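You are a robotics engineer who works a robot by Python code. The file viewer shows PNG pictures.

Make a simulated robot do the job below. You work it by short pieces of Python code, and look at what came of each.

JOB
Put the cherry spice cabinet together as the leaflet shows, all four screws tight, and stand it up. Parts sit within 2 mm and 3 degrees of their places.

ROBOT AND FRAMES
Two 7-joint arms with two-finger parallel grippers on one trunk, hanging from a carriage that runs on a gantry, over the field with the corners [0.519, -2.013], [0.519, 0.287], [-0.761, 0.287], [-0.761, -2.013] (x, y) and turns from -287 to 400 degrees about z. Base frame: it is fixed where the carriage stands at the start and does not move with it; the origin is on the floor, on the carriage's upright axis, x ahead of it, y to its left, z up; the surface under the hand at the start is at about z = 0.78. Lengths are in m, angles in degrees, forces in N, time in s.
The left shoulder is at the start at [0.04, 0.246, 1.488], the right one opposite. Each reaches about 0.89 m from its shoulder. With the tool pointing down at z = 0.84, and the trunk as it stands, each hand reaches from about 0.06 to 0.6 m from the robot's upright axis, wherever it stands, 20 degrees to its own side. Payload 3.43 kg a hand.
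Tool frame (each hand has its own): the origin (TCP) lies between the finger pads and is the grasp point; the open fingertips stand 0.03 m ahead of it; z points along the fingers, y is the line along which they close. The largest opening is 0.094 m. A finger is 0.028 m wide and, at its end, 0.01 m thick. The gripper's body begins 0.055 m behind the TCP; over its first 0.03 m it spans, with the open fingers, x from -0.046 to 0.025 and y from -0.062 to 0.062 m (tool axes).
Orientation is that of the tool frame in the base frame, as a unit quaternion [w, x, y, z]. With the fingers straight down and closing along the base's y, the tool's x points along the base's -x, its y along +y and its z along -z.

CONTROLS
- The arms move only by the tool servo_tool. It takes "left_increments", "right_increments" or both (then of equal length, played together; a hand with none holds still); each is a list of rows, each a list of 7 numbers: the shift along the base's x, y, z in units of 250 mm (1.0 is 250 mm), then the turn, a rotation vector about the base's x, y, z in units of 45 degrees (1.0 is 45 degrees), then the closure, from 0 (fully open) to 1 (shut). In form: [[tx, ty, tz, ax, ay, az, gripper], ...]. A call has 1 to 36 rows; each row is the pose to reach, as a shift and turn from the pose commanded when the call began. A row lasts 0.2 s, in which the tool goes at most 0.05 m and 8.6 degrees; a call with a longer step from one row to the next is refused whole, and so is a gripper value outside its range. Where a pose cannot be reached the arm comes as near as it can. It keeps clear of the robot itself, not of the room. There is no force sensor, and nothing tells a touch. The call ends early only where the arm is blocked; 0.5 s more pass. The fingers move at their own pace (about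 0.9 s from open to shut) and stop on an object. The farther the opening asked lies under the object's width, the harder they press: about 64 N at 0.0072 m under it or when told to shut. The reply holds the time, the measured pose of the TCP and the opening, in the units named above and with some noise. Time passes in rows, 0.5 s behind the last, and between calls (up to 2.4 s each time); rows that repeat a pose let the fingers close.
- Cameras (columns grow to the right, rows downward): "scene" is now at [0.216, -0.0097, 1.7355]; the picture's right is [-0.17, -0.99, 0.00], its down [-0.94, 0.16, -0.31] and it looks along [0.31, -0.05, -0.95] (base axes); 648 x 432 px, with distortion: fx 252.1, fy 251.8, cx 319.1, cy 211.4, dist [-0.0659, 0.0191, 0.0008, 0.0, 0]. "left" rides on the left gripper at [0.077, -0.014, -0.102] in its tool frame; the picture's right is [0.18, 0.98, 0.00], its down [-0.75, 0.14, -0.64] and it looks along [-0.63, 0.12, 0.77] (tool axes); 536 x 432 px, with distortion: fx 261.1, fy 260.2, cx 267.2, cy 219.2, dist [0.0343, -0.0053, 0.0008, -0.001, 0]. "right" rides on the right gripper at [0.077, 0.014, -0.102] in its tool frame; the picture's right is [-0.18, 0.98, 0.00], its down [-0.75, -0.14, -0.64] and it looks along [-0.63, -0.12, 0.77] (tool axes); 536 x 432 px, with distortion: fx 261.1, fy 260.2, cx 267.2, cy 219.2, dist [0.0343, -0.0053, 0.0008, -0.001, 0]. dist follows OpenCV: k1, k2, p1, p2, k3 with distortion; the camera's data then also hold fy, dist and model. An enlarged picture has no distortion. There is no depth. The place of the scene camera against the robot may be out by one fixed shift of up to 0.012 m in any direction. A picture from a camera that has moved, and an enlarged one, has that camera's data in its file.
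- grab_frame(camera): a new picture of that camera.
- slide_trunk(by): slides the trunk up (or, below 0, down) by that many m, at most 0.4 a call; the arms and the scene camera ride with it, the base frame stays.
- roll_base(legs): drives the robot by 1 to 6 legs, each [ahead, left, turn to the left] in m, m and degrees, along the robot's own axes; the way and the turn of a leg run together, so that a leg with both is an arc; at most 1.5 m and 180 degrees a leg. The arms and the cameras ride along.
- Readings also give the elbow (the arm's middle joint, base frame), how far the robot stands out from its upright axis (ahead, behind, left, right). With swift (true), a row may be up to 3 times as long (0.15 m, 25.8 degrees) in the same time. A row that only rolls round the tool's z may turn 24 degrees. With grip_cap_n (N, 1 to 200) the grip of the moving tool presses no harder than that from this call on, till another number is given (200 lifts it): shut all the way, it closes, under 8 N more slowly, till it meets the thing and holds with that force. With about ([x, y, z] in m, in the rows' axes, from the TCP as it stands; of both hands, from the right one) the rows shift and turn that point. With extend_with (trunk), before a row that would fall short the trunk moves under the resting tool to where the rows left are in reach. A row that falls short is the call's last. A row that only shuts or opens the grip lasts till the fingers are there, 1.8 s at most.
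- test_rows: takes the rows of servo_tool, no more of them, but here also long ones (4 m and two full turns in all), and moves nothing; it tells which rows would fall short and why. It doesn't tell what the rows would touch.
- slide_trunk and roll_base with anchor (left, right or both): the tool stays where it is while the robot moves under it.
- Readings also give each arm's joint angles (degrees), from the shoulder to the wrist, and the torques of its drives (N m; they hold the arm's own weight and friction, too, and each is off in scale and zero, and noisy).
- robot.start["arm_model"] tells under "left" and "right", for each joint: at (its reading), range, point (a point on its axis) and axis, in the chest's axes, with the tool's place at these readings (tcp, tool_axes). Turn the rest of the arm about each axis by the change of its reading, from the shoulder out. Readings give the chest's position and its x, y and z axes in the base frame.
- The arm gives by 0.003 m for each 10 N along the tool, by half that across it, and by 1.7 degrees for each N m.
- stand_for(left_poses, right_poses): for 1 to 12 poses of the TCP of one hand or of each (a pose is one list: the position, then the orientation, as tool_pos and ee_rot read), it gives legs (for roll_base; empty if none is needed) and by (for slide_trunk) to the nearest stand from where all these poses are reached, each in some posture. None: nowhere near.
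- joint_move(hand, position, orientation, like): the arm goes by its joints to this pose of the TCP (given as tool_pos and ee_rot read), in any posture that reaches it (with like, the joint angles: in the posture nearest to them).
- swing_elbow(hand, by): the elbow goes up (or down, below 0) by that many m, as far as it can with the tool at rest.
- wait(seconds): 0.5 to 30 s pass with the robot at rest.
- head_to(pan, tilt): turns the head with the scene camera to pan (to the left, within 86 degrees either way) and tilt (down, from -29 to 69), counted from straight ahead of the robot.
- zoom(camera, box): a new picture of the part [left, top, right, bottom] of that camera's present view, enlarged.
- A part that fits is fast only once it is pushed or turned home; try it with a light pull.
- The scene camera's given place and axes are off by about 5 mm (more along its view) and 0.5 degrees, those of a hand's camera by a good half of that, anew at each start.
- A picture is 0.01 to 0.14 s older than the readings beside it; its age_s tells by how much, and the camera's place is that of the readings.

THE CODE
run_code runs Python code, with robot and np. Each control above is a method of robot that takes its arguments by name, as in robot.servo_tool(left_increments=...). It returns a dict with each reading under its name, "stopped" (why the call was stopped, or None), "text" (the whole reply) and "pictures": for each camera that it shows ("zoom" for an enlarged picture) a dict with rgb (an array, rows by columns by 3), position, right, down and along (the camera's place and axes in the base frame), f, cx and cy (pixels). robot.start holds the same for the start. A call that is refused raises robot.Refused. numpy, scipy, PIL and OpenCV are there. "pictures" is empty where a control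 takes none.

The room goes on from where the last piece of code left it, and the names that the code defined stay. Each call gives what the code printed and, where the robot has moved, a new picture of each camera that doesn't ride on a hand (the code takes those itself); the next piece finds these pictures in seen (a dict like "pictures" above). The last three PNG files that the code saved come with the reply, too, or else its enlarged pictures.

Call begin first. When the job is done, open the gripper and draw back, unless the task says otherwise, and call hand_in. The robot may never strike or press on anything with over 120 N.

Request:
begin()

```text
The code runs in /workdir/runs/start0.
clock: 0.0
left_tool_pos: [0.4584, -0.0628, 1.1236]
left_ee_rot: [0.0, 0.0, 1.0, -0.001]
left_opening: 0.0942
left_joint angles: [26.6, -10.5, -44.5, 86.1, 28.0, -114.9, 18.7]
left_joint torques: [15.15, -9.62, 3.04, 6.81, -0.15, -0.32, 0.33]
left_elbow: [0.2081, 0.1658, 1.2032]
right_tool_pos: [0.4012, -0.4167, 1.0929]
right_ee_rot: [0.0, -0.001, 1.0, -0.001]
right_opening: 0.094
right_joint angles: [47.0, 69.5, -59.8, 103.4, -82.7, -15.9, 119.0]
right_joint torques: [11.62, 9.38, 10.04, 2.43, -0.08, 0.21, 0.05]
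right_elbow: [0.1586, -0.5555, 1.4014]
trunk travel left (down, up): [-0.641, 0.14]
robot x, y, heading: [-0.0024, -0.0003, 0.1]
stands out: [0.508, 0.094, 0.313, 0.63]
chest position: [0.0007, -0.0003, 1.4874]
chest axes: [[1.0, 0.0, 0.0], [0.0, 1.0, 0.0], [0.0, 0.0, 1.0]]
head pan, tilt: [-9.8, 71.7]
at 0 s; pictures: scene
```

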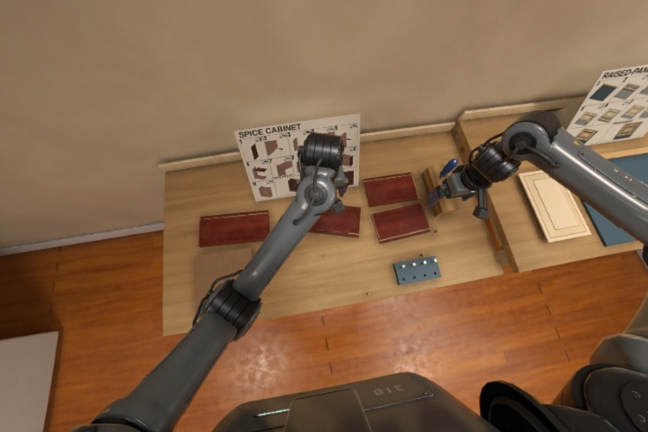

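```python
import json
print({k:v for k,v in robot.start.items() if k not in('pictures','text')})
from PIL import Image
def save(p,name): Image.fromarray(p['rgb'] if isinstance(p,dict) else p).save(name)
l=robot.grab_frame(camera='left'); r=robot.grab_frame(camera='right')
print(l.keys()); print({k:v for k,v in l['pictures']['left'].items() if k!='rgb'})
save(l['pictures']['left'],'l.png'); save(r['pictures']['right'],'r.png')
```

```text
{'stopped': None, 'clock': 0.0, 'left_tool_pos': [0.4584, -0.0628, 1.1236], 'left_ee_rot': [0.0, 0.0, 1.0, -0.001], 'left_opening': 0.0942, 'left_joint angles': [26.6, -10.5, -44.5, 86.1, 28.0, -114.9, 18.7], 'left_joint torques': [15.15, -9.62, 3.04, 6.81, -0.15, -0.32, 0.33], 'left_elbow': [0.2081, 0.1658, 1.2032], 'right_tool_pos': [0.4012, -0.4167, 1.0929], 'right_ee_rot': [0.0, -0.001, 1.0, -0.001], 'right_opening': 0.094, 'right_joint angles': [47.0, 69.5, -59.8, 103.4, -82.7, -15.9, 119.0], 'right_joint torques': [11.62, 9.38, 10.04, 2.43, -0.08, 0.21, 0.05], 'right_elbow': [0.1586, -0.5555, 1.4014], 'trunk travel left (down, up)': [-0.641, 0.14], 'robot x, y, heading': [-0.0024, -0.0003, 0.1], 'stands out': [0.508, 0.094, 0.313, 0.63], 'chest position': [0.0007, -0.0003, 1.4874], 'chest axes': [[1.0, 0.0, 0.0], [0.0, 1.0, 0.0], [0.0, 0.0, 1.0]], 'head pan, tilt': [-9.8, 71.7], 'arm_model': {'left': {'at': [26.55, -10.47, -44.55, 86.12, 27.97, -114.92, 18.65], 'range': [[-66.0, 170.0], [-23.0, 147.0], [-147.0, 147.0], [2.0, 144.0], [-84.0, 84.0], [-115.0, 115.0], [-172.0, 172.0]], 'point': [[0.04, 0.1732, 0.0], [0.04, 0.2462, 0.0], [0.0847, 0.2277, -0.0894], [0.2071, 0.163, -0.2845], [0.3919, -0.0395, -0.2075], [0.4591, -0.0621, -0.1746], [0.4591, -0.0621, -0.2296]], 'axis': [[0.0, -1.0, 0.0], [0.8945, 0.0, 0.4471], [-0.4396, 0.1818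, 0.8796], [-0.6854, -0.7008, -0.1977], [-0.3993, 0.1347, 0.9069], [-0.3197, -0.9475, -0.0001], [-0.0001, 0.0, 1.0]], 'slides': [False, False, False, False, False, False, False], 'tcp': [0.4591, -0.0621, -0.3646], 'tool_axes': [[-1.0, -0.0001, -0.0001], [-0.0001, 1.0, 0.0], [0.0001, 0.0, -1.0]]}, 'right': {'at': [47.01, 69.51, -59.76, 103.41, -82.66, -15.94, 119.01], 'range': [[-66.0, 170.0], [-23.0, 147.0], [-147.0, 147.0], [2.0, 144.0], [-84.0, 84.0], [-115.0, 115.0], [-172.0, 172.0]], 'point': [[0.04, -0.1732, 0.0], [0.04, -0.2462, 0.0], [0.066, -0.3414, -0.0242], [0.156, -0.5541, -0.0866], [0.4113, -0.4357, -0.1299], [0.4009, -0.4169, -0.2051], [0.4009, -0.4169, -0.2601]], 'axis': [[0.0, -1.0, 0.0], [-0.6818, 0.0, -0.7315], [0.256, -0.9368, -0.2386], [0.2439, -0.1763, 0.9537], [0.466, -0.8411, -0.2746], [0.8747, 0.4847, -0.0001], [-0.0001, 0.0, -1.0]], 'slides': [False, False, False, False, False, False, False], 'tcp': [0.4009, -0.4169, -0.3951], 'tool_axes': [[-1.0, 0.0003, 0.0001], [0.0003, 1.0, 0.0], [-0.0001, 0.0, -1.0]]}}}
dict_keys(['stopped', 'text', 'taken', 'pictures'])
{'position': array([ 0.3832, -0.0767,  1.225 ]), 'right': array([-0.1845,  0.9828, -0.001 ]), 'down': array([0.7539, 0.1421, 0.6414]), 'along': array([ 0.6305,  0.1176, -0.7672]), 'f': 261.1, 'cx': 267.2, 'cy': 219.2, 'fy': 260.2, 'dist': array([ 0.0343, -0.0053,  0.0008, -0.001 ,  0.    ]), 'model': 'radial', 'age_s': 0.044}
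at 0 s; pictures: l.png, r.png
```

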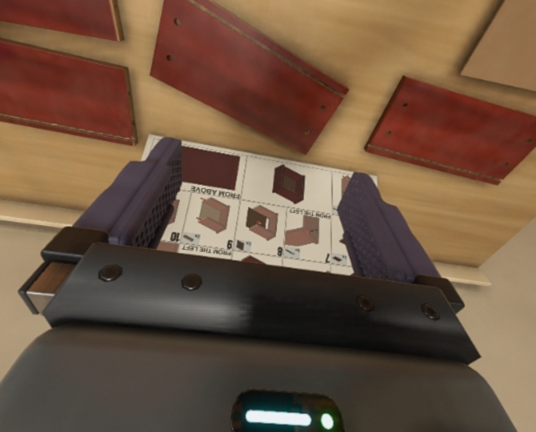

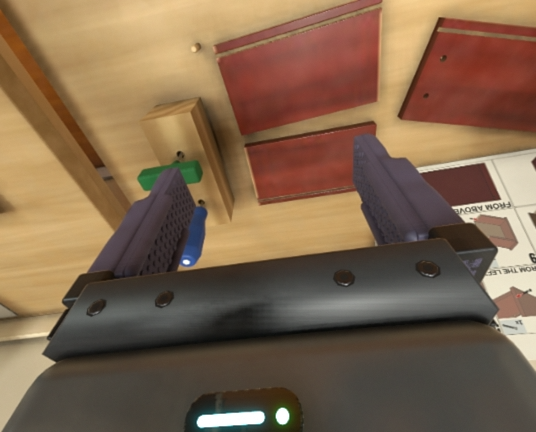

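```python
import cv2
from scipy.spatial.transform import Rotation as R, Slerp
S={'last':robot.start}
def q2R(q): return R.from_quat([q[1],q[2],q[3],q[0]])
def R2q(r):
    x,y,z,w=r.as_quat(); return [w,x,y,z]
CMD={h:[np.array(robot.start[h+'_tool_pos']),q2R(robot.start[h+'_ee_rot'])] for h in('left','right')}
GR={'left':0.0,'right':0.0}
def upd(r):
    if 'left_tool_pos' in r: S['last']=r
    return r
def pos(h): return np.array(S['last'][h+'_tool_pos'])
def rot(h): return q2R(S['last'][h+'_ee_rot'])
def sync(h=None):
    for k in ([h] if h else ['left','right']): CMD[k]=[pos(k),rot(k)]
def status(h=None):
    r=S['last']
    for k in ([h] if h else ['left','right']):
        M=rot(k).as_matrix()
        print(k,'p',np.round(pos(k),4),'x',np.round(M[:,0],3),'y',np.round(M[:,1],3),'z',np.round(M[:,2],3),'open',r[k+'_opening'],'j',r[k+'_joint angles'])
    print('clock',r['clock'],'stopped',r['stopped'],'base',r['robot x, y, heading'],'chest',r['chest position'])
def mkrows(h,p,r=None,g=None,step=0.04,astep=7.5,n=None):
    p0,r0=CMD[h]
    if r is None: r=r0
    p=np.array(p,float)
    rv=(r*r0.inv()).as_rotvec()
    if n is None: n=max(1,int(np.ceil(np.linalg.norm(p-p0)/step)),int(np.ceil(np.degrees(np.linalg.norm(rv))/astep)))
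    if g is None: g=GR[h]
    return [list((p-p0)*(i/n)/0.25)+list(np.degrees(rv*(i/n))/45)+[g] for i in range(1,n+1)]
def move(h,p=None,r=None,g=None,step=0.04,astep=7.5,hold=0,quiet=False,**kw):
    p0,r0=CMD[h]
    if p is None: p=p0
    if r is None: r=r0
    p=np.array(p,float)
    rv=(r*r0.inv()).as_rotvec()
    n=max(1,int(np.ceil(np.linalg.norm(p-p0)/step)),int(np.ceil(np.degrees(np.linalg.norm(rv))/astep)))
    k=int(np.ceil(n/(36-hold)))
    for j in range(1,k+1):
        pj=p0+(p-p0)*j/k; rj=R.from_rotvec(rv*j/k)*r0
        rows=mkrows(h,pj,rj,g,step,astep)
        if j==k: rows+= [rows[-1]]*hold
        res=upd(robot.servo_tool(**{h+'_increments':rows},**kw))
        CMD[h]=[pj,rj]
        if g is not None: GR[h]=g
        e=pos(h)-pj; ea=np.degrees((rot(h)*rj.inv()).magnitude())
        if res['stopped']:
            print('STOPPED',res['stopped'],res['text'][:400]); sync(h); break
    if not quiet: print(h,'at',np.round(pos(h),4),'err mm',np.round(e*1000,1),'ang %.1f'%ea,'open',res[h+'_opening'])
    return res
r=move('left',[0.30,0.38,1.15])
print(r['text'])
```

```text
left at [ 0.4545 -0.0472  1.1244] err mm [ 154.5 -427.2  -25.6] ang 0.0 open 0.0942
clock: 0.9
left_tool_pos: [0.4545, -0.0472, 1.1244]
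left_ee_rot: [0.0, 0.0, 1.0, -0.001]
left_opening: 0.0942
left_joint angles: [22.9, -10.3, -39.5, 90.3, 16.3, -115.2, 25.3]
left_joint torques: [14.52, -9.02, 2.03, 7.1, 0.02, -0.27, 0.4]
left_elbow: [0.19, 0.1664, 1.1943]
left hand out of reach, approached as far as the arm can: row 1 (row 1: the arm would meet the robot's body; short by 0.023 m and 0.0 degrees)
right_tool_pos: [0.4011, -0.4166, 1.0928]
right_ee_rot: [0.0, -0.001, 1.0, -0.001]
right_opening: 0.094
right_joint angles: [47.0, 69.5, -59.8, 103.4, -82.6, -16.0, 119.0]
right_joint torques: [11.63, 9.33, 9.98, 2.43, -0.06, 0.2, 0.06]
right_elbow: [0.1549, -0.5535, 1.4024]
left joints allow a turn about the tool's z of: [0.0, -150.0]
trunk travel left (down, up): [-0.641, 0.14]
robot x, y, heading: [-0.0024, -0.0003, 0.1]
stands out: [0.506, 0.094, 0.313, 0.63]
chest position: [0.0007, -0.0003, 1.4877]
chest axes: [[1.0, 0.0, 0.0], [0.0, 1.0, 0.0], [0.0, 0.0, 1.0]]
head pan, tilt: [-9.8, 71.7]
at 1 s; pictures: scene
```

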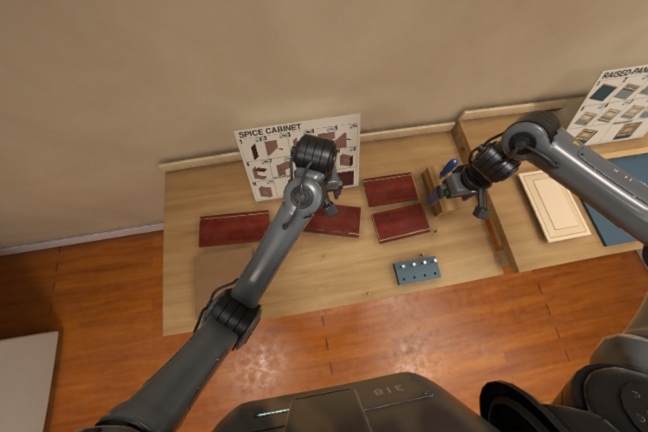

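```python
def move(h,p=None,r=None,g=None,step=0.04,astep=7.5,hold=0,quiet=False,**kw):
    p0,r0=CMD[h]
    if p is None: p=p0
    if r is None: r=r0
    p=np.array(p,float)
    rv=(r*r0.inv()).as_rotvec()
    n=max(1,int(np.ceil(np.linalg.norm(p-p0)/step)),int(np.ceil(np.degrees(np.linalg.norm(rv))/astep)))
    k=int(np.ceil(n/(35-hold)))
    ok=True
    for j in range(1,k+1):
        pj=p0+(p-p0)*j/k; rj=R.from_rotvec(rv*j/k)*r0
        rows=mkrows(h,pj,rj,g,step,astep)
        if j==k: rows+= [rows[-1]]*hold
        res=upd(robot.servo_tool(**{h+'_increments':rows},**kw))
        CMD[h]=[pj,rj]
        if g is not None: GR[h]=g
        e=pos(h)-pj; ea=np.degrees((rot(h)*rj.inv()).magnitude())
        bad=[l for l in res['text'].split('\n') if 'out of reach' in l or 'block' in l or 'short' in l]
        if res['stopped'] or bad:
            print('!!! STOPPED',res['stopped'],bad); sync(h); ok=False; break
    if not quiet or not ok: print(h,'at',np.round(pos(h),4),'err mm',np.round(e*1000,1),'ang %.1f'%ea,'open',res[h+'_opening'])
    res['ok']=ok
    return res
def jmove(h,p,r,like=None):
    kw={} if like is None else {'like':list(like)}
    res=upd(robot.joint_move(hand=h,position=[float(x) for x in p],orientation=[float(x) for x in R2q(r)],**kw))
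    CMD[h]=[np.array(p,float),r]
    print(h,'jmove err',np.round((pos(h)-p)*1000,1),res['stopped'],res[h+'_joint angles'])
    return res
DOWN=q2R([0,0,1,0])
def yawR(a): return R.from_euler('z',a,degrees=True)*DOWN
sync()
r=jmove('left',[0.36,0.42,1.12],DOWN,like=[47,69.5,-59.8,103.4,-82.7,-15.9,119])
print(r['text'])
```

```text
left jmove err [-1.  -0.9  0.3] None [54.8, 78.6, -68.6, 115.0, -80.5, -11.5, 124.3]
clock: 4.8
left_tool_pos: [0.359, 0.4191, 1.1203]
left_ee_rot: [0.002, -0.002, 1.0, -0.003]
left_opening: 0.0942
left_joint angles: [54.8, 78.6, -68.6, 115.0, -80.5, -11.5, 124.3]
left_joint torques: [11.04, 7.82, 9.32, 0.32, -0.21, -0.35, 0.27]
left_elbow: [0.125, 0.5726, 1.4356]
right_tool_pos: [0.4012, -0.4168, 1.0931]
right_ee_rot: [0.0, -0.001, 1.0, -0.001]
right_opening: 0.094
right_joint angles: [47.4, 69.7, -59.5, 103.8, -83.3, -15.6, 119.4]
right_joint torques: [11.65, 8.89, 9.97, 2.06, -0.03, 0.16, 0.02]
right_elbow: [0.1578, -0.5524, 1.3974]
trunk travel left (down, up): [-0.641, 0.14]
robot x, y, heading: [-0.0024, -0.0003, 0.1]
stands out: [0.468, 0.094, 0.645, 0.631]
chest position: [0.0003, -0.0014, 1.4831]
chest axes: [[1.0, 0.0, 0.0], [0.0, 1.0, -0.0001], [0.0, 0.0001, 1.0]]
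head pan, tilt: [-9.8, 71.7]
at 5 s; pictures: scene
```

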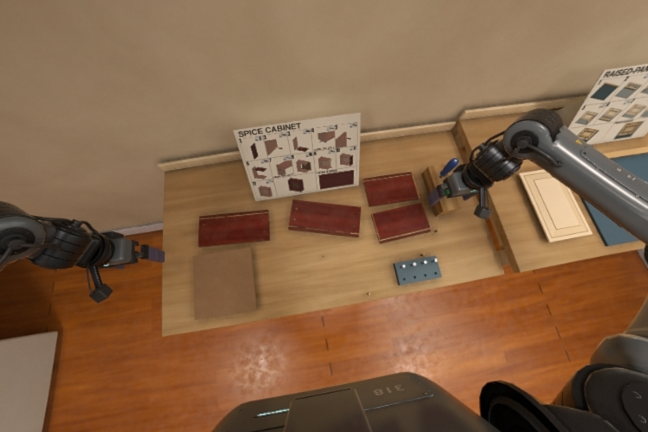

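```python
def zoom(cam,box,name=None):
    z=robot.zoom(camera=cam,box=[int(b) for b in box])['pictures']['zoom']
    if name: save(z,name)
    return z
z=zoom('scene',[228,105,372,205],'a.png'); print(z['rgb'].shape,z['f'])
z=zoom('scene',[180,180,370,325],'b.png')
z=zoom('scene',[345,150,515,300],'c.png')
```

```text
(436, 648, 3) 1075.2
at 5 s; pictures: a.png, b.png, c.png
```

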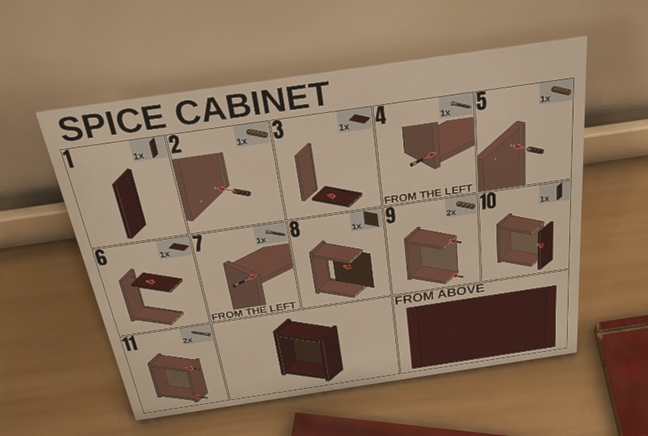

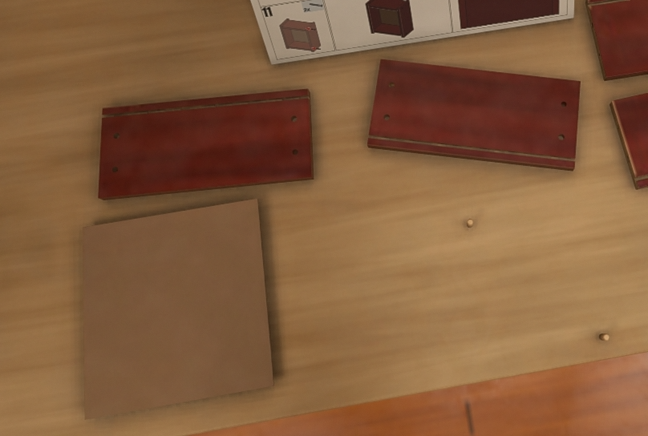

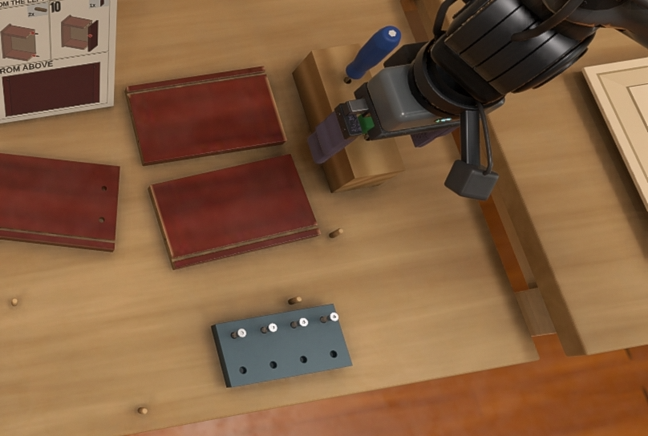

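```python
z=zoom('scene',[236,125,306,171],'a.png'); print(z['rgb'].shape,z['f'])
z=zoom('scene',[295,115,365,161],'b.png')
z=zoom('scene',[245,155,315,201],'c.png')
```

```text
(436, 648, 3) 2293.1
at 5 s; pictures: a.png, b.png, c.png
```

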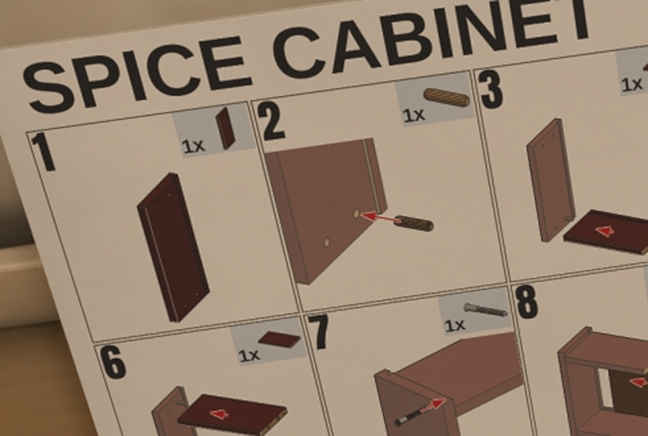

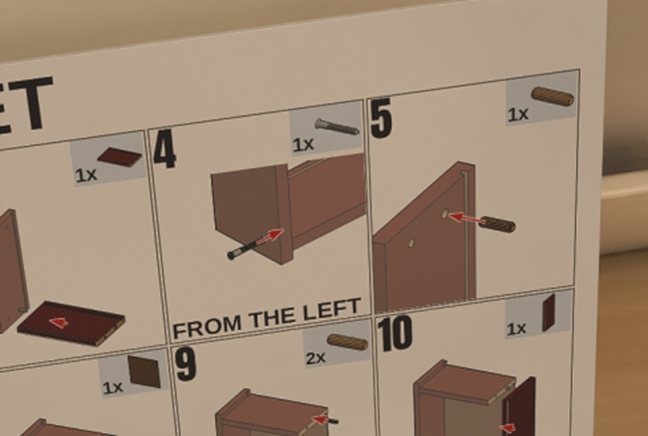

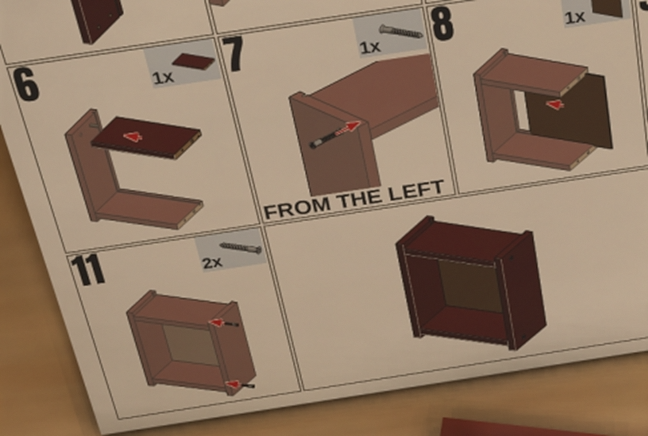

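```python
z=zoom('scene',[295,145,365,191],'a.png')
z=zoom('scene',[275,165,325,198],'b.png')
z=zoom('scene',[314,162,364,195],'c.png')
```

```text
at 5 s; pictures: a.png, b.png, c.png
```

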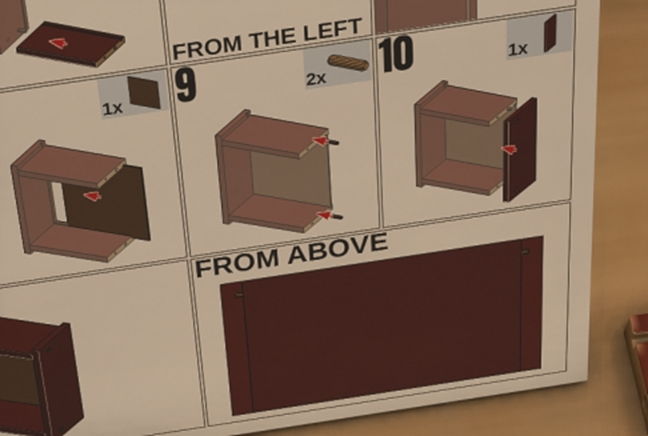

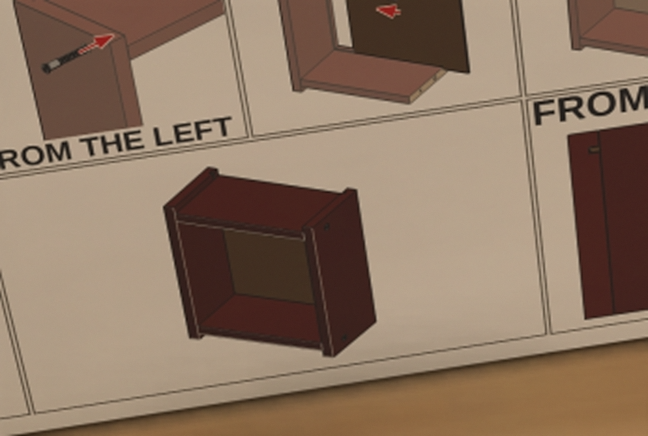

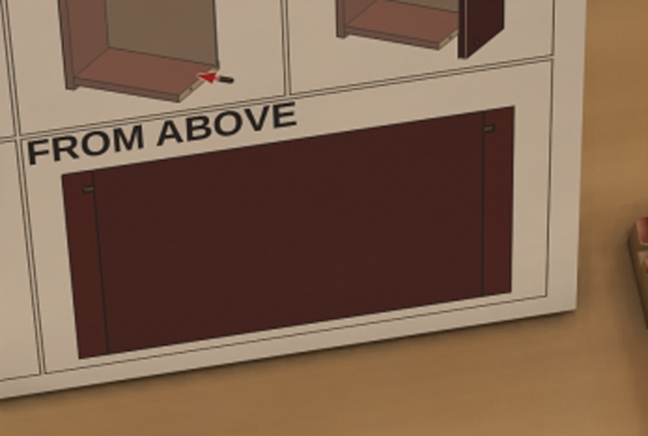

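```python
import time
def ray(p,uv):
    uv=np.array(uv,float).reshape(-1,1,2)
    K=np.array([[p['f'],0,p['cx']],[0,p.get('fy',p['f']),p['cy']],[0,0,1]])
    d=np.array(p.get('dist',np.zeros(5)),float)
    n=cv2.undistortPointsIter(uv,K,d,None,None,(cv2.TERM_CRITERIA_COUNT|cv2.TERM_CRITERIA_EPS,50,1e-9)).reshape(-1,2)
    v=n[:,:1]*p['right']+n[:,1:]*p['down']+p['along']
    return v/np.linalg.norm(v,axis=1,keepdims=True)
def onz(p,uv,z):
    v=ray(p,uv); t=(z-p['position'][2])/v[:,2]
    return p['position']+v*t[:,None]
def proj(p,P):
    P=np.array(P,float).reshape(-1,3)-p['position']
    c=np.stack([P@p['right'],P@p['down'],P@p['along']],1)
    K=np.array([[p['f'],0,p['cx']],[0,p.get('fy',p['f']),p['cy']],[0,0,1]])
    d=np.array(p.get('dist',np.zeros(5)),float)
    return cv2.projectPoints(c,np.zeros(3),np.zeros(3),K,d)[0].reshape(-1,2)
np.set_printoptions(precision=4,suppress=True,linewidth=160)
sc=robot.grab_frame(camera='scene')['pictures']['scene']
print({k:v for k,v in sc.items() if k!='rgb'})
print({k:v for k,v in z.items() if k!='rgb'})
for n,uv,zz in [('sideA',[(200,216),(269,210),(269,238),(199,246)],.792),('sideB',[(293,200),(361,207),(359,236),(289,228)],.792),('b1',[(363,179),(411,173),(417,198),(368,206)],.792),('b2',[(372,214),(422,202),(430,230),(379,242)],.792),('back',[(195,255),(251,248),(256,309),(194,319)],.785),('block',[(394,263),(436,256),(440,277),(398,285)],.80),('dowels',[(322,256),(368,293),(421,255),(435,231)],.79),('table',[(163,335),(503,274),(164,168),(452,127)],.78),('leaflet',[(256,201),(358,185)],.78),('stand',[(427,168),(437,216),(457,210)],.81)]:
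    print(n); print(onz(sc,uv,zz))
```

```text
{'position': array([ 0.216 , -0.0097,  1.7312]), 'right': array([-0.1696, -0.9855,  0.0001]), 'down': array([-0.9357,  0.161 , -0.3138]), 'along': array([ 0.3092, -0.0533, -0.9495]), 'f': 252.1, 'cx': 319.1, 'cy': 211.4, 'fy': 251.8, 'dist': array([-0.0659,  0.0191,  0.0008,  0.    ,  0.    ]), 'model': 'radial', 'age_s': 0.022}
{'position': array([ 0.216 , -0.0097,  1.7312]), 'right': array([-0.1696, -0.9855,  0.0001]), 'down': array([-0.9357,  0.161 , -0.3138]), 'along': array([ 0.3092, -0.0533, -0.9495]), 'f': 3249.3, 'cx': 66.1, 'cy': 644.6, 'age_s': 0.022}
sideA
[[0.583  0.4051 0.792 ]
 [0.5611 0.1312 0.792 ]
 [0.4491 0.1434 0.792 ]
 [0.4627 0.4119 0.792 ]]
sideB
[[ 0.5867  0.032   0.792 ]
 [ 0.5119 -0.2288  0.792 ]
 [ 0.3987 -0.1954  0.792 ]
 [ 0.4752  0.063   0.792 ]]
b1
[[ 0.6297 -0.2642  0.792 ]
 [ 0.6236 -0.4695  0.792 ]
 [ 0.5112 -0.4614  0.792 ]
 [ 0.5113 -0.2572  0.792 ]]
b2
[[ 0.4761 -0.2651  0.792 ]
 [ 0.4911 -0.4766  0.792 ]
 [ 0.3741 -0.4734  0.792 ]
 [ 0.363  -0.2653  0.792 ]]
back
[[0.4322 0.4314 0.785 ]
 [0.4237 0.2166 0.785 ]
 [0.2027 0.2194 0.785 ]
 [0.2036 0.442  0.785 ]]
block
[[ 0.2759 -0.2991  0.8   ]
 [ 0.2727 -0.4619  0.8   ]
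 [ 0.1965 -0.4533  0.8   ]
 [ 0.1973 -0.2935  0.8   ]]
dowels
[[ 0.3482 -0.0435  0.79  ]
 [ 0.1894 -0.1828  0.79  ]
 [ 0.2872 -0.411   0.79  ]
 [ 0.3672 -0.4927  0.79  ]]
table
[[ 0.1668  0.557   0.78  ]
 [ 0.1614 -0.7078  0.78  ]
 [ 0.8352  0.565   0.78  ]
 [ 0.8256 -0.7344  0.78  ]]
leaflet
[[ 0.6128  0.181   0.78  ]
 [ 0.6118 -0.2408  0.78  ]]
stand
[[ 0.6272 -0.534   0.81  ]
 [ 0.4201 -0.509   0.81  ]
 [ 0.4301 -0.5965  0.81  ]]
at 5 s; pictures: none, as the robot has not moved
```

```python
PICS={}
def grab(h,name=None,show=True):
    p=robot.grab_frame(camera=h)['pictures'][h]
    p['cam']=h
    if h!='scene': p['tool']=(pos(h),rot(h))
    if name:
        PICS[name]=p
        if show: save(p,name+'.png')
    return p
def zoom(cam,box,name=None,show=True):
    z=robot.zoom(camera=cam,box=[int(b) for b in box])['pictures']['zoom']
    z['cam']=cam
    if cam!='scene': z['tool']=(pos(cam),rot(cam))
    if name:
        PICS[name]=z
        if show: save(z,name+'.png')
    return z
move('right',[0.27,-0.50,1.05])
p=grab('right','r1')
print({k:v for k,v in p.items() if k!='rgb'})
z=zoom('scene',[400,140,508,230],'s1')
```

```text
right at [ 0.2689 -0.5005  1.0506] err mm [-1.1 -0.5  0.6] ang 0.0 open 0.094
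{'position': array([ 0.1895, -0.4861,  1.152 ]), 'right': array([ 0.1834,  0.983 , -0.0005]), 'down': array([ 0.7551, -0.1405,  0.6403]), 'along': array([ 0.6293, -0.1177, -0.7681]), 'f': 261.1, 'cx': 267.2, 'cy': 219.2, 'fy': 260.2, 'dist': array([ 0.0343, -0.0053,  0.0008, -0.001 ,  0.    ]), 'model': 'radial', 'age_s': 0.053, 'cam': 'right', 'tool': (array([ 0.2689, -0.5005,  1.0506]), Rotation.from_matrix(array([[-1.   , -0.002,  0.   ],
                            [-0.002,  1.   , -0.002],
                            [ 0.   , -0.002, -1.   ]])))}
at 6 s; pictures: scene, r1.png, s1.png
```

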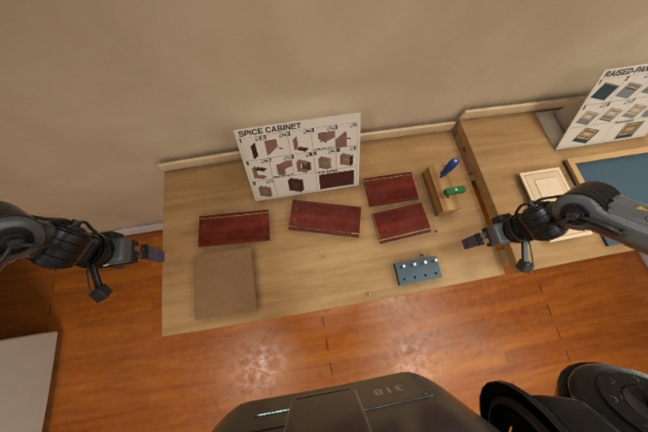

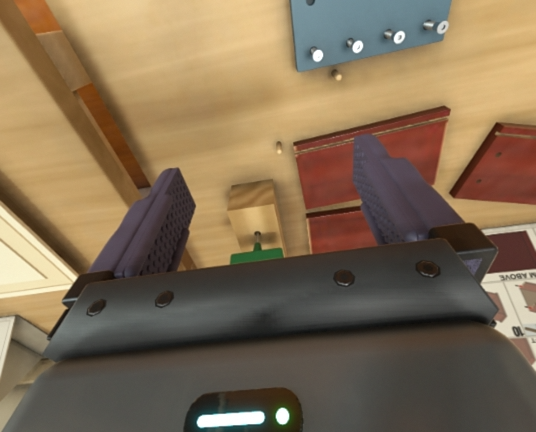

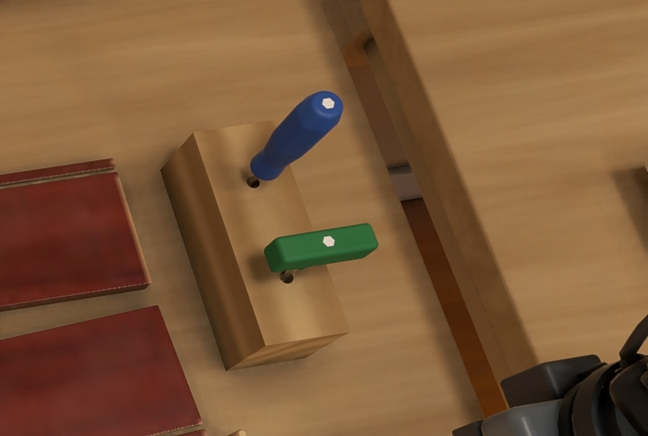

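```python
z=zoom('right',[290,0,460,100],'a')
z=zoom('right',[240,110,330,182],'b')
z=zoom('right',[210,170,320,270],'c')
print(z['rgb'].shape,z['f'])
```

```text
(434, 536, 3) 1130.2
at 6 s; pictures: a.png, b.png, c.png
```

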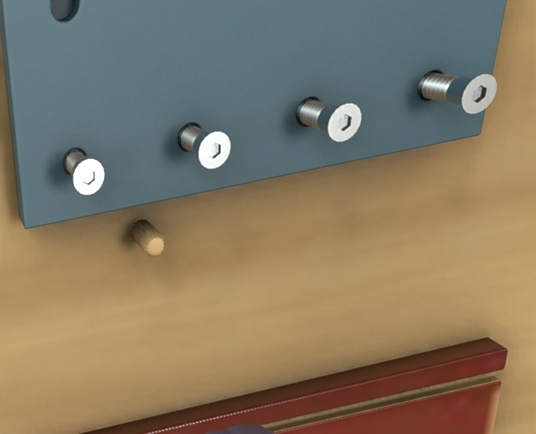

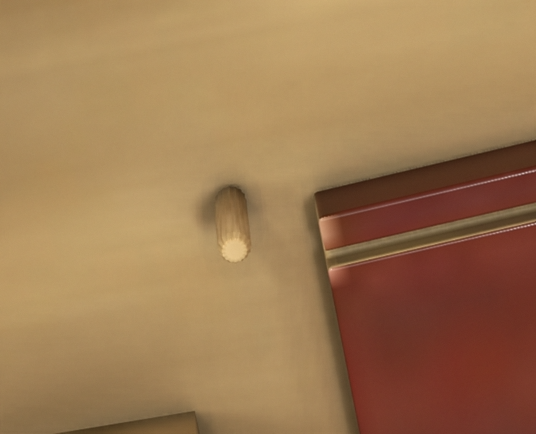

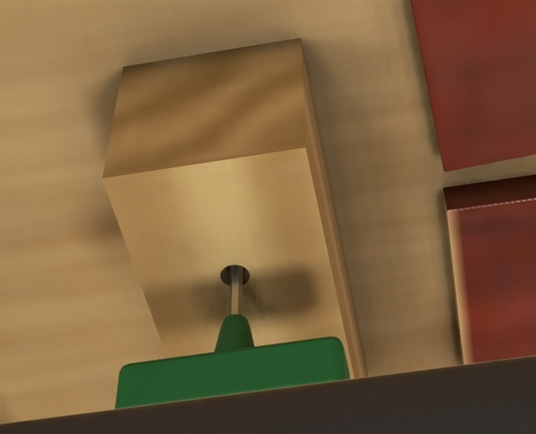

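```python
for i in range(4):
    t=time.time()
    rr=robot.grab_frame(camera='right'); p=rr['pictures']['right']
    print(p['position'],p['right'],p['along'],time.time()-t, rr['taken'])
for i in range(3):
    z=zoom('right',[290,0,460,100]); print(z['position'],z['right'],z['along'],z['f'],z['cx'],z['cy'])
for i in range(5):
    upd(robot.wait(seconds=0.5)); p=robot.grab_frame(camera='right')['pictures']['right']
    print(pos('right'),S['last']['right_ee_rot'],p['position'],p['right'],p['along'],S['last']['robot x, y, heading'],S['last']['chest position'])
```

```text
[ 0.1895 -0.4861  1.152 ] [ 0.1834  0.983  -0.0005] [ 0.6293 -0.1177 -0.7681] 1.6320347785949707 
[ 0.1895 -0.4861  1.152 ] [ 0.1834  0.983  -0.0005] [ 0.6293 -0.1177 -0.7681] 1.2054946422576904 
[ 0.1895 -0.4861  1.152 ] [ 0.1834  0.983  -0.0005] [ 0.6293 -0.1177 -0.7681] 1.0926697254180908 
[ 0.1895 -0.4861  1.152 ] [ 0.1834  0.983  -0.0005] [ 0.6293 -0.1177 -0.7681] 0.9705619812011719 
[ 0.1895 -0.4861  1.152 ] [ 0.1834  0.983  -0.0005] [ 0.6293 -0.1177 -0.7681] 839.6 -72.5 698.5
[ 0.1895 -0.4861  1.152 ] [ 0.1834  0.983  -0.0005] [ 0.6293 -0.1177 -0.7681] 839.6 -72.5 698.5
[ 0.1895 -0.4861  1.152 ] [ 0.1834  0.983  -0.0005] [ 0.6293 -0.1177 -0.7681] 839.6 -72.5 698.5
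[ 0.269  -0.5005  1.0508] [0.0, -0.001, 1.0, -0.001] [ 0.1897 -0.486   1.1522] [ 0.1842  0.9829 -0.001 ] [ 0.6287 -0.1185 -0.7685] [-0.0024, -0.0003, 0.1] [-0.0016, -0.0006, 1.4838]
[ 0.2691 -0.5005  1.0508] [0.0, -0.001, 1.0, -0.001] [ 0.1898 -0.486   1.1522] [ 0.1843  0.9828 -0.001 ] [ 0.6286 -0.1186 -0.7686] [-0.0024, -0.0003, 0.1] [-0.0016, -0.0006, 1.4838]
[ 0.2691 -0.5005  1.0508] [0.0, -0.001, 1.0, -0.001] [ 0.1898 -0.486   1.1522] [ 0.1842  0.9829 -0.0009] [ 0.6286 -0.1185 -0.7686] [-0.0024, -0.0003, 0.1] [-0.0016, -0.0006, 1.4838]
[ 0.269  -0.5005  1.0508] [0.0, -0.001, 1.0, -0.001] [ 0.1898 -0.486   1.1522] [ 0.1842  0.9829 -0.001 ] [ 0.6285 -0.1185 -0.7686] [-0.0024, -0.0003, 0.1] [-0.0016, -0.0006, 1.4838]
[ 0.269  -0.5005  1.0508] [0.0, -0.001, 1.0, -0.001] [ 0.1898 -0.486   1.1522] [ 0.1842  0.9829 -0.001 ] [ 0.6286 -0.1185 -0.7686] [-0.0024, -0.0003, 0.1] [-0.0016, -0.0006, 1.4838]
at 9 s; pictures: scene, 029_zoom.png, 030_zoom.png, 031_zoom.png
```

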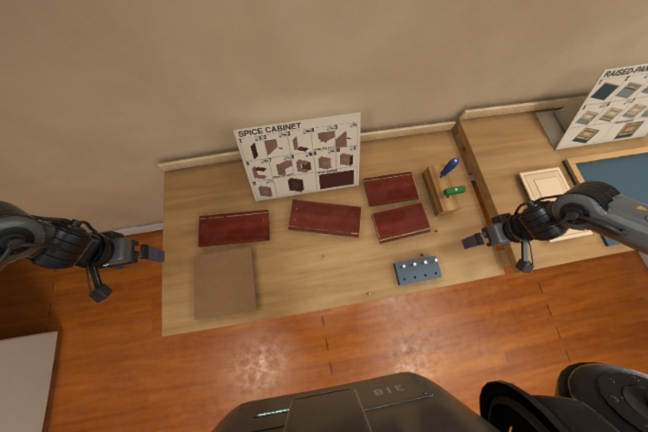

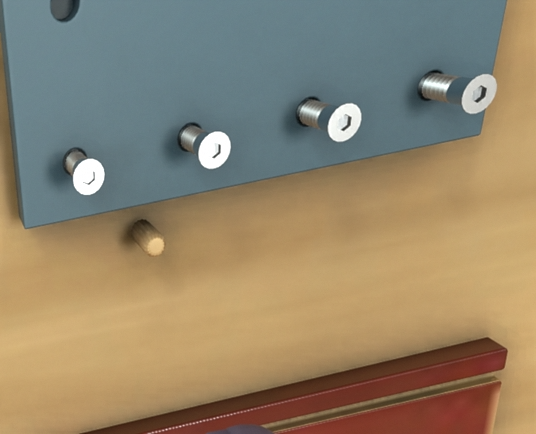

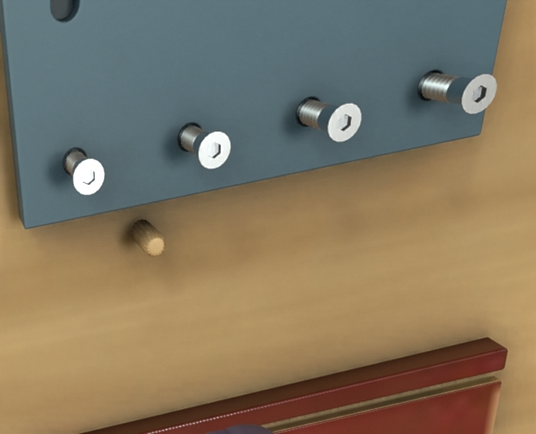

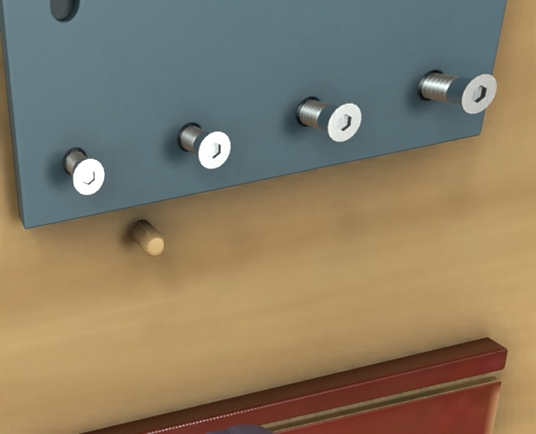

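```python
def camM(p): return np.stack([p['right'],p['down'],p['along']],1)
def orth(M):
    u,s,vt=np.linalg.svd(M); return u@vt
MOUNT={}
pr=grab('right'); pl=grab('left')
for h,p in(('right',pr),('left',pl)):
    Rt=rot(h).as_matrix(); MOUNT[h]=(Rt.T@(p['position']-pos(h)),orth(Rt.T@camM(p))); print(MOUNT[h])
def viewpose(h,target,r,d,uv=(267,90)):
    t,M=MOUNT[h]; Rt=r.as_matrix()
    v=np.array([(uv[0]-267.2)/261.1,(uv[1]-219.2)/260.2,1]); v/=np.linalg.norm(v)
    return np.array(target)-d*(Rt@M@v)-Rt@t
def tiltR(yaw,pitch=0,roll=0):
    # pitch>0: fingers lean toward tool -x (forward at yaw 0)
    return R.from_euler('z',yaw,degrees=True)*R.from_euler('y',-pitch,degrees=True)*R.from_euler('x',roll,degrees=True)*DOWN
def zoomat(h,P,half=45,name=None,show=True,ref=None):
    p=ref if ref is not None else curcam(h)
    uv=proj(p,P); lo=uv.min(0)-half*np.array([1,0.806]); hi=uv.max(0)+half*np.array([1,0.806])
    W,H=(648,432) if h=='scene' else (536,432)
    w,hh=hi-lo; w2=max(w,hh*W/H); h2=w2*H/W; c=(lo+hi)/2
    w2=min(w2,W);h2=min(h2,H)
    x0=np.clip(c[0]-w2/2,0,W-w2); y0=np.clip(c[1]-h2/2,0,H-h2)
    return zoom(h,[round(x0),round(y0),round(x0+w2),round(y0+h2)],name,show)
def curcam(h):
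    if h=='scene': return robot.grab_frame(camera='scene')['pictures']['scene']
    t,M=MOUNT[h]; Rt=rot(h).as_matrix(); C=Rt@M
    return dict(position=pos(h)+Rt@t,right=C[:,0],down=C[:,1],along=C[:,2],f=261.1,fy=260.2,cx=267.2,cy=219.2,dist=np.array([0.0343,-0.0053,0.0008,-0.001,0]))
def tri(obs):
    A=np.zeros((3,3));b=np.zeros(3);L=[]
    for p,uv in obs:
        v=ray(p,uv)[0]; Q=np.eye(3)-np.outer(v,v); A+=Q; b+=Q@p['position']; L.append((Q,p['position']))
    X=np.linalg.solve(A,b)
    return X,np.array([np.linalg.norm(Q@(X-c)) for Q,c in L])
za=PICS['a']
SCR=[]
for uz,us in zip([(88,177),(214,150),(344,122),(479,93)],[(434.6,259.5),(425,261.2),(414.5,263.5),(404,265.7)]):
    X,e=tri([(za,uz),(sc,us)]); print(X,e); SCR.append(X)
SCR=np.array(SCR)
for v in [(0,0,0,.22),(30,0,0,.25),(60,0,0,.22),(90,0,0,.25),(-30,0,0,.22),(-60,0,0,.25),(0,-25,0,.25),(45,20,0,.2)]:
    r=tiltR(*v[:3]); print(v,viewpose('right',SCR.mean(0),r,v[3]))
```

```text
(array([ 0.0792,  0.0145, -0.1014]), array([[-0.1861, -0.7553, -0.6284],
       [ 0.9825, -0.1437, -0.1183],
       [-0.001 , -0.6394,  0.7689]]))
(array([ 0.0769, -0.0147, -0.1021]), array([[ 0.1847, -0.7546, -0.6297],
       [ 0.9828,  0.1403,  0.1201],
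       [-0.0023, -0.6411,  0.7675]]))
[ 0.2529 -0.4423  0.8179] [0.0075 0.0075]
[ 0.2523 -0.4021  0.8256] [0.0082 0.0082]
[ 0.2515 -0.3616  0.8273] [0.0078 0.0078]
[ 0.2509 -0.3217  0.8292] [0.0076 0.0076]
(0, 0, 0, 0.22) [ 0.2812 -0.387   0.9377]
(30, 0, 0, 0.25) [ 0.2733 -0.3739  0.9668]
(60, 0, 0, 0.22) [ 0.271  -0.3591  0.9377]
(90, 0, 0, 0.25) [ 0.2557 -0.3594  0.9668]
(-30, 0, 0, 0.22) [ 0.2747 -0.4009  0.9377]
(-60, 0, 0, 0.25) [ 0.2599 -0.4033  0.9668]
(0, -25, 0, 0.25) [ 0.3322 -0.3857  0.9441]
(45, 20, 0, 0.2) [ 0.256  -0.3861  0.9241]
at 9 s; pictures: none, as the robot has not moved
```

```python
CAL={'right':[],'left':[]}
def calview(h,v,target,uv=(267,90),pts=None):
    r=tiltR(*v[:3]); p=viewpose(h,target,r,v[3],uv)
    res=move(h,p,r,hold=2)
    z=zoomat(h,SCR if pts is None else pts,half=25,name=None)
    CAL[h].append(z)
    Rt=rot(h).as_matrix(); print('   mount',Rt.T@(z['position']-pos(h)),(Rt.T@camM(z))[:,2],S['last'][h+'_joint angles'])
    return z
def montage(ims,name,cols=3,scale=1.0):
    ims=[i['rgb'] if isinstance(i,dict) else i for i in ims]
    H=max(i.shape[0] for i in ims);W=max(i.shape[1] for i in ims)
    rows=int(np.ceil(len(ims)/cols)); M=np.zeros((rows*H,cols*W,3),np.uint8)
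    for k,i in enumerate(ims): M[k//cols*H:k//cols*H+i.shape[0],k%cols*W:k%cols*W+i.shape[1]]=i
    if scale!=1: M=cv2.resize(M,None,fx=scale,fy=scale,interpolation=cv2.INTER_AREA)
    save(M,name+'.png')
T=SCR.mean(0)
for v in [(0,0,0,.22),(30,0,0,.27),(60,0,0,.22),(90,0,0,.25)]:
    calview('right',v,T)
montage(CAL['right'],'m',2)
```

```text
right at [ 0.2817 -0.3855  0.9383] err mm [0.5 1.5 0.6] ang 0.2 open 0.094
   mount [ 0.0797  0.014  -0.1007] [-0.6292 -0.1163  0.7684] [28.7, 71.3, -73.5, 107.6, -52.0, -27.9, 113.7]
right at [ 0.2671 -0.3753  0.9868] err mm [-1.8  0.2  0.5] ang 0.3 open 0.094
   mount [ 0.0777  0.0134 -0.1009] [-0.6316 -0.1157  0.7667] [31.6, 76.3, -73.2, 117.6, -57.2, -28.6, 90.9]
right at [ 0.2705 -0.3594  0.9371] err mm [-0.5 -0.3 -0.6] ang 0.3 open 0.094
   mount [ 0.0795  0.0157 -0.1023] [-0.6315 -0.1188  0.7662] [31.5, 69.6, -78.7, 110.1, -51.2, -31.0, 57.2]
right at [ 0.255  -0.3612  0.9675] err mm [-0.7 -1.8  0.7] ang 0.1 open 0.094
   mount [ 0.0772  0.0153 -0.1005] [-0.6318 -0.1158  0.7664] [33.4, 73.9, -79.7, 116.7, -53.4, -31.1, 30.7]
at 14 s; pictures: scene, m.png
```

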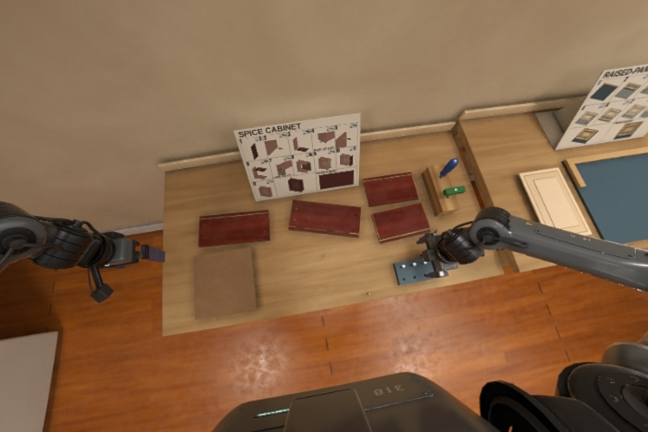

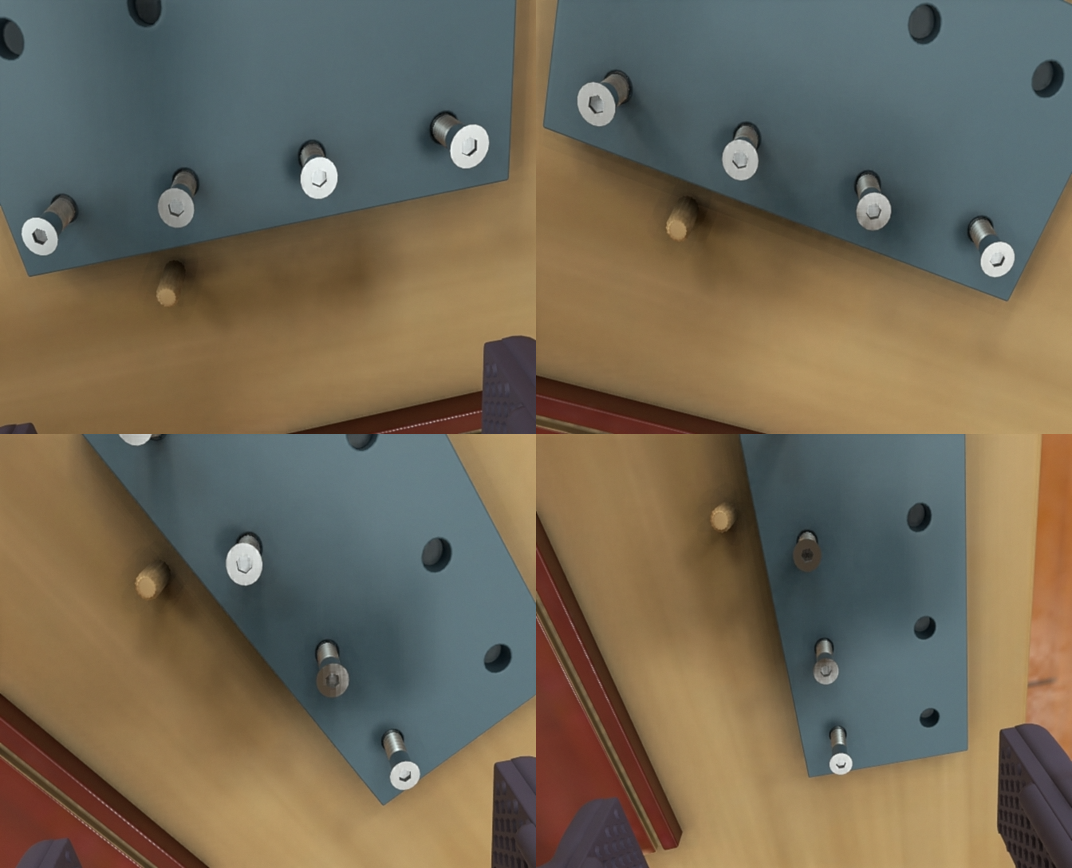

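```python
c=CAL['right']
sp=[[(39,236),(176,208),(318,177),(469,146)],[(597-536,104),(740-536,159),(873-536,211),(997-536,259)],[None,(244,565-434),(333,679-434),(405,775-434)],[None,(807-536,555-434),(826-536,670-434),(841-536,763-434)]]
for k in range(4):
    X,e=tri([(c[i],sp[i][k]) for i in range(4) if sp[i][k]]); print(X,e*1000); SCR[k]=X
HOL=[]
for o in [[(c[0],(145,9)),(c[2],(361,1)),(c[3],(919-536,517-434))],[(c[1],(924-536,23)),(c[2],(436,554-434)),(c[3],(925-536,627-434))],[(c[1],(1047-536,78)),(c[2],(497,657-434)),(c[3],(929-536,718-434))]]:
    X,e=tri(o); print(X,e*1000); HOL.append(X)
X,e=tri([(c[0],(166,297)),(c[1],(677-536,229)),(c[2],(148,586-434)),(c[3],(721-536,518-434))]); print('dowel',X,e*1000); D3=X
HOL=np.array([2*HOL[0]-HOL[1]]+HOL)
```

```text
[ 0.2457 -0.4469  0.8219] [0.7662 0.7662]
[ 0.2462 -0.4049  0.8205] [0.8729 0.6777 0.5828 1.0444]
[ 0.246  -0.3628  0.8202] [1.0436 1.009  0.5503 0.9261]
[ 0.2461 -0.3204  0.8204] [1.1228 1.0811 0.2196 0.7823]
[ 0.2001 -0.4046  0.7879] [0.6269 0.3845 0.6623]
[ 0.2002 -0.364   0.7914] [0.1132 0.9279 0.9892]
[ 0.2004 -0.3224  0.7913] [0.3502 1.0536 1.3634]
dowel [ 0.278  -0.4196  0.7958] [0.6513 0.7283 0.6423 0.7143]
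at 14 s; pictures: none, as the robot has not moved
```

```python
FEAT=np.vstack([SCR,HOL])
VIEWS=[]
def calview(h,v,uv=(267,100),target=None):
    if target is None: target=FEAT.mean(0)
    r=tiltR(*v[:3]); p=viewpose(h,target,r,v[3],uv)
    if p[2]<0.9: print('low',p); return
    res=move(h,p,r,hold=2,quiet=True)
    z=zoomat(h,FEAT,half=14)
    z['cmd']=(CMD[h][0].copy(),CMD[h][1]); z['read']=dict(S['last']); z['read'].pop('pictures',None)
    VIEWS.append(z)
    Rt=rot(h).as_matrix(); print(v,'err',(pos(h)-CMD[h][0])*1000,'mount',Rt.T@(z['position']-pos(h)),S['last'][h+'_joint angles'])
    return z
for v,uv in [((90,0,0,.28),(267,130)),((90,20,0,.25),(267,130)),((120,-10,0,.28),(267,130)),((60,-15,0,.28),(267,140)),((45,15,15,.25),(330,100)),((0,15,-15,.25),(180,90)),((0,0,0,.22),(267,90)),((0,-20,0,.25),(267,110)),((0,25,0,.2),(267,80)),((-30,0,10,.25),(340,90)),((-45,10,0,.28),(267,120)),((0,0,0,.35),(150,80)),((0,0,0,.35),(400,70)),((0,-15,0,.35),(267,190))]:
    calview('right',v,uv)
montage(VIEWS,'m',4,0.6)
```

```text
(90, 0, 0, 0.28) err [0.7315 0.3525 2.0435] mount [ 0.0774  0.0169 -0.1   ] [29.0, 81.9, -81.4, 118.1, -43.9, -28.4, 23.1]
(90, 20, 0, 0.25) err [0.052  0.2075 0.2515] mount [ 0.0778  0.015  -0.1004] [24.4, 82.4, -83.0, 99.9, -29.9, 4.5, 8.1]
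(120, -10, 0, 0.28) err [-0.1728  0.5154  0.6405] mount [ 0.078   0.0153 -0.0996] [27.7, 77.1, -82.8, 122.8, -45.5, -46.9, -0.5]
(60, -15, 0, 0.28) err [-1.4218 -0.6329 -0.6232] mount [ 0.0781  0.0138 -0.1007] [32.9, 65.2, -77.9, 114.9, -76.7, -40.4, 78.0]
(45, 15, 15, 0.25) err [-0.8687  0.0957  0.87  ] mount [ 0.0787  0.0152 -0.1009] [23.3, 77.3, -73.7, 88.9, -38.9, 10.2, 47.7]
(0, 15, -15, 0.25) err [ 0.0557 -0.7292  0.0755] mount [ 0.0792  0.0146 -0.1006] [11.0, 59.6, -73.8, 118.4, -25.0, -72.4, 103.5]
(0, 0, 0, 0.22) err [0.5323 0.7706 1.1877] mount [ 0.0787  0.0159 -0.101 ] [9.4, 70.4, -56.9, 107.1, -48.7, -31.1, 106.7]
(0, -20, 0, 0.25) err [-0.8471  2.6287  0.4908] mount [ 0.0777  0.0127 -0.1002] [27.9, 57.5, -60.8, 90.2, -81.8, -21.0, 115.4]
(0, 25, 0, 0.2) err [-0.6821  1.5309  0.937 ] mount [ 0.0786  0.014  -0.1016] [-4.7, 77.0, -72.7, 112.5, 15.2, -32.8, 77.7]
(-30, 0, 10, 0.25) err [-0.0414 -0.739   0.5236] mount [ 0.0766  0.0144 -0.1009] [0.2, 87.2, -65.5, 106.7, -20.0, -9.7, 126.3]
(-45, 10, 0, 0.28) err [-2.2075  0.7046  0.7086] mount [ 0.077   0.0147 -0.1007] [3.7, 76.9, -61.9, 126.2, -38.5, -51.5, 157.0]
(0, 0, 0, 0.35) err [ 0.635  -1.868   1.9368] mount [ 0.0797  0.014  -0.1   ] [31.9, 59.9, -66.2, 126.8, -81.7, -38.1, 148.1]
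(0, 0, 0, 0.35) err [-0.1158  1.9193 -0.6409] mount [ 0.0785  0.0117 -0.101 ] [21.4, 97.5, -71.2, 112.6, -40.7, -10.1, 102.1]
(0, -15, 0, 0.35) err [-1.894  -1.5256  0.9416] mount [ 0.0779  0.014  -0.0989] [23.2, 79.2, -66.7, 127.4, -72.1, -23.4, 132.7]
at 37 s; pictures: scene, m.png
```

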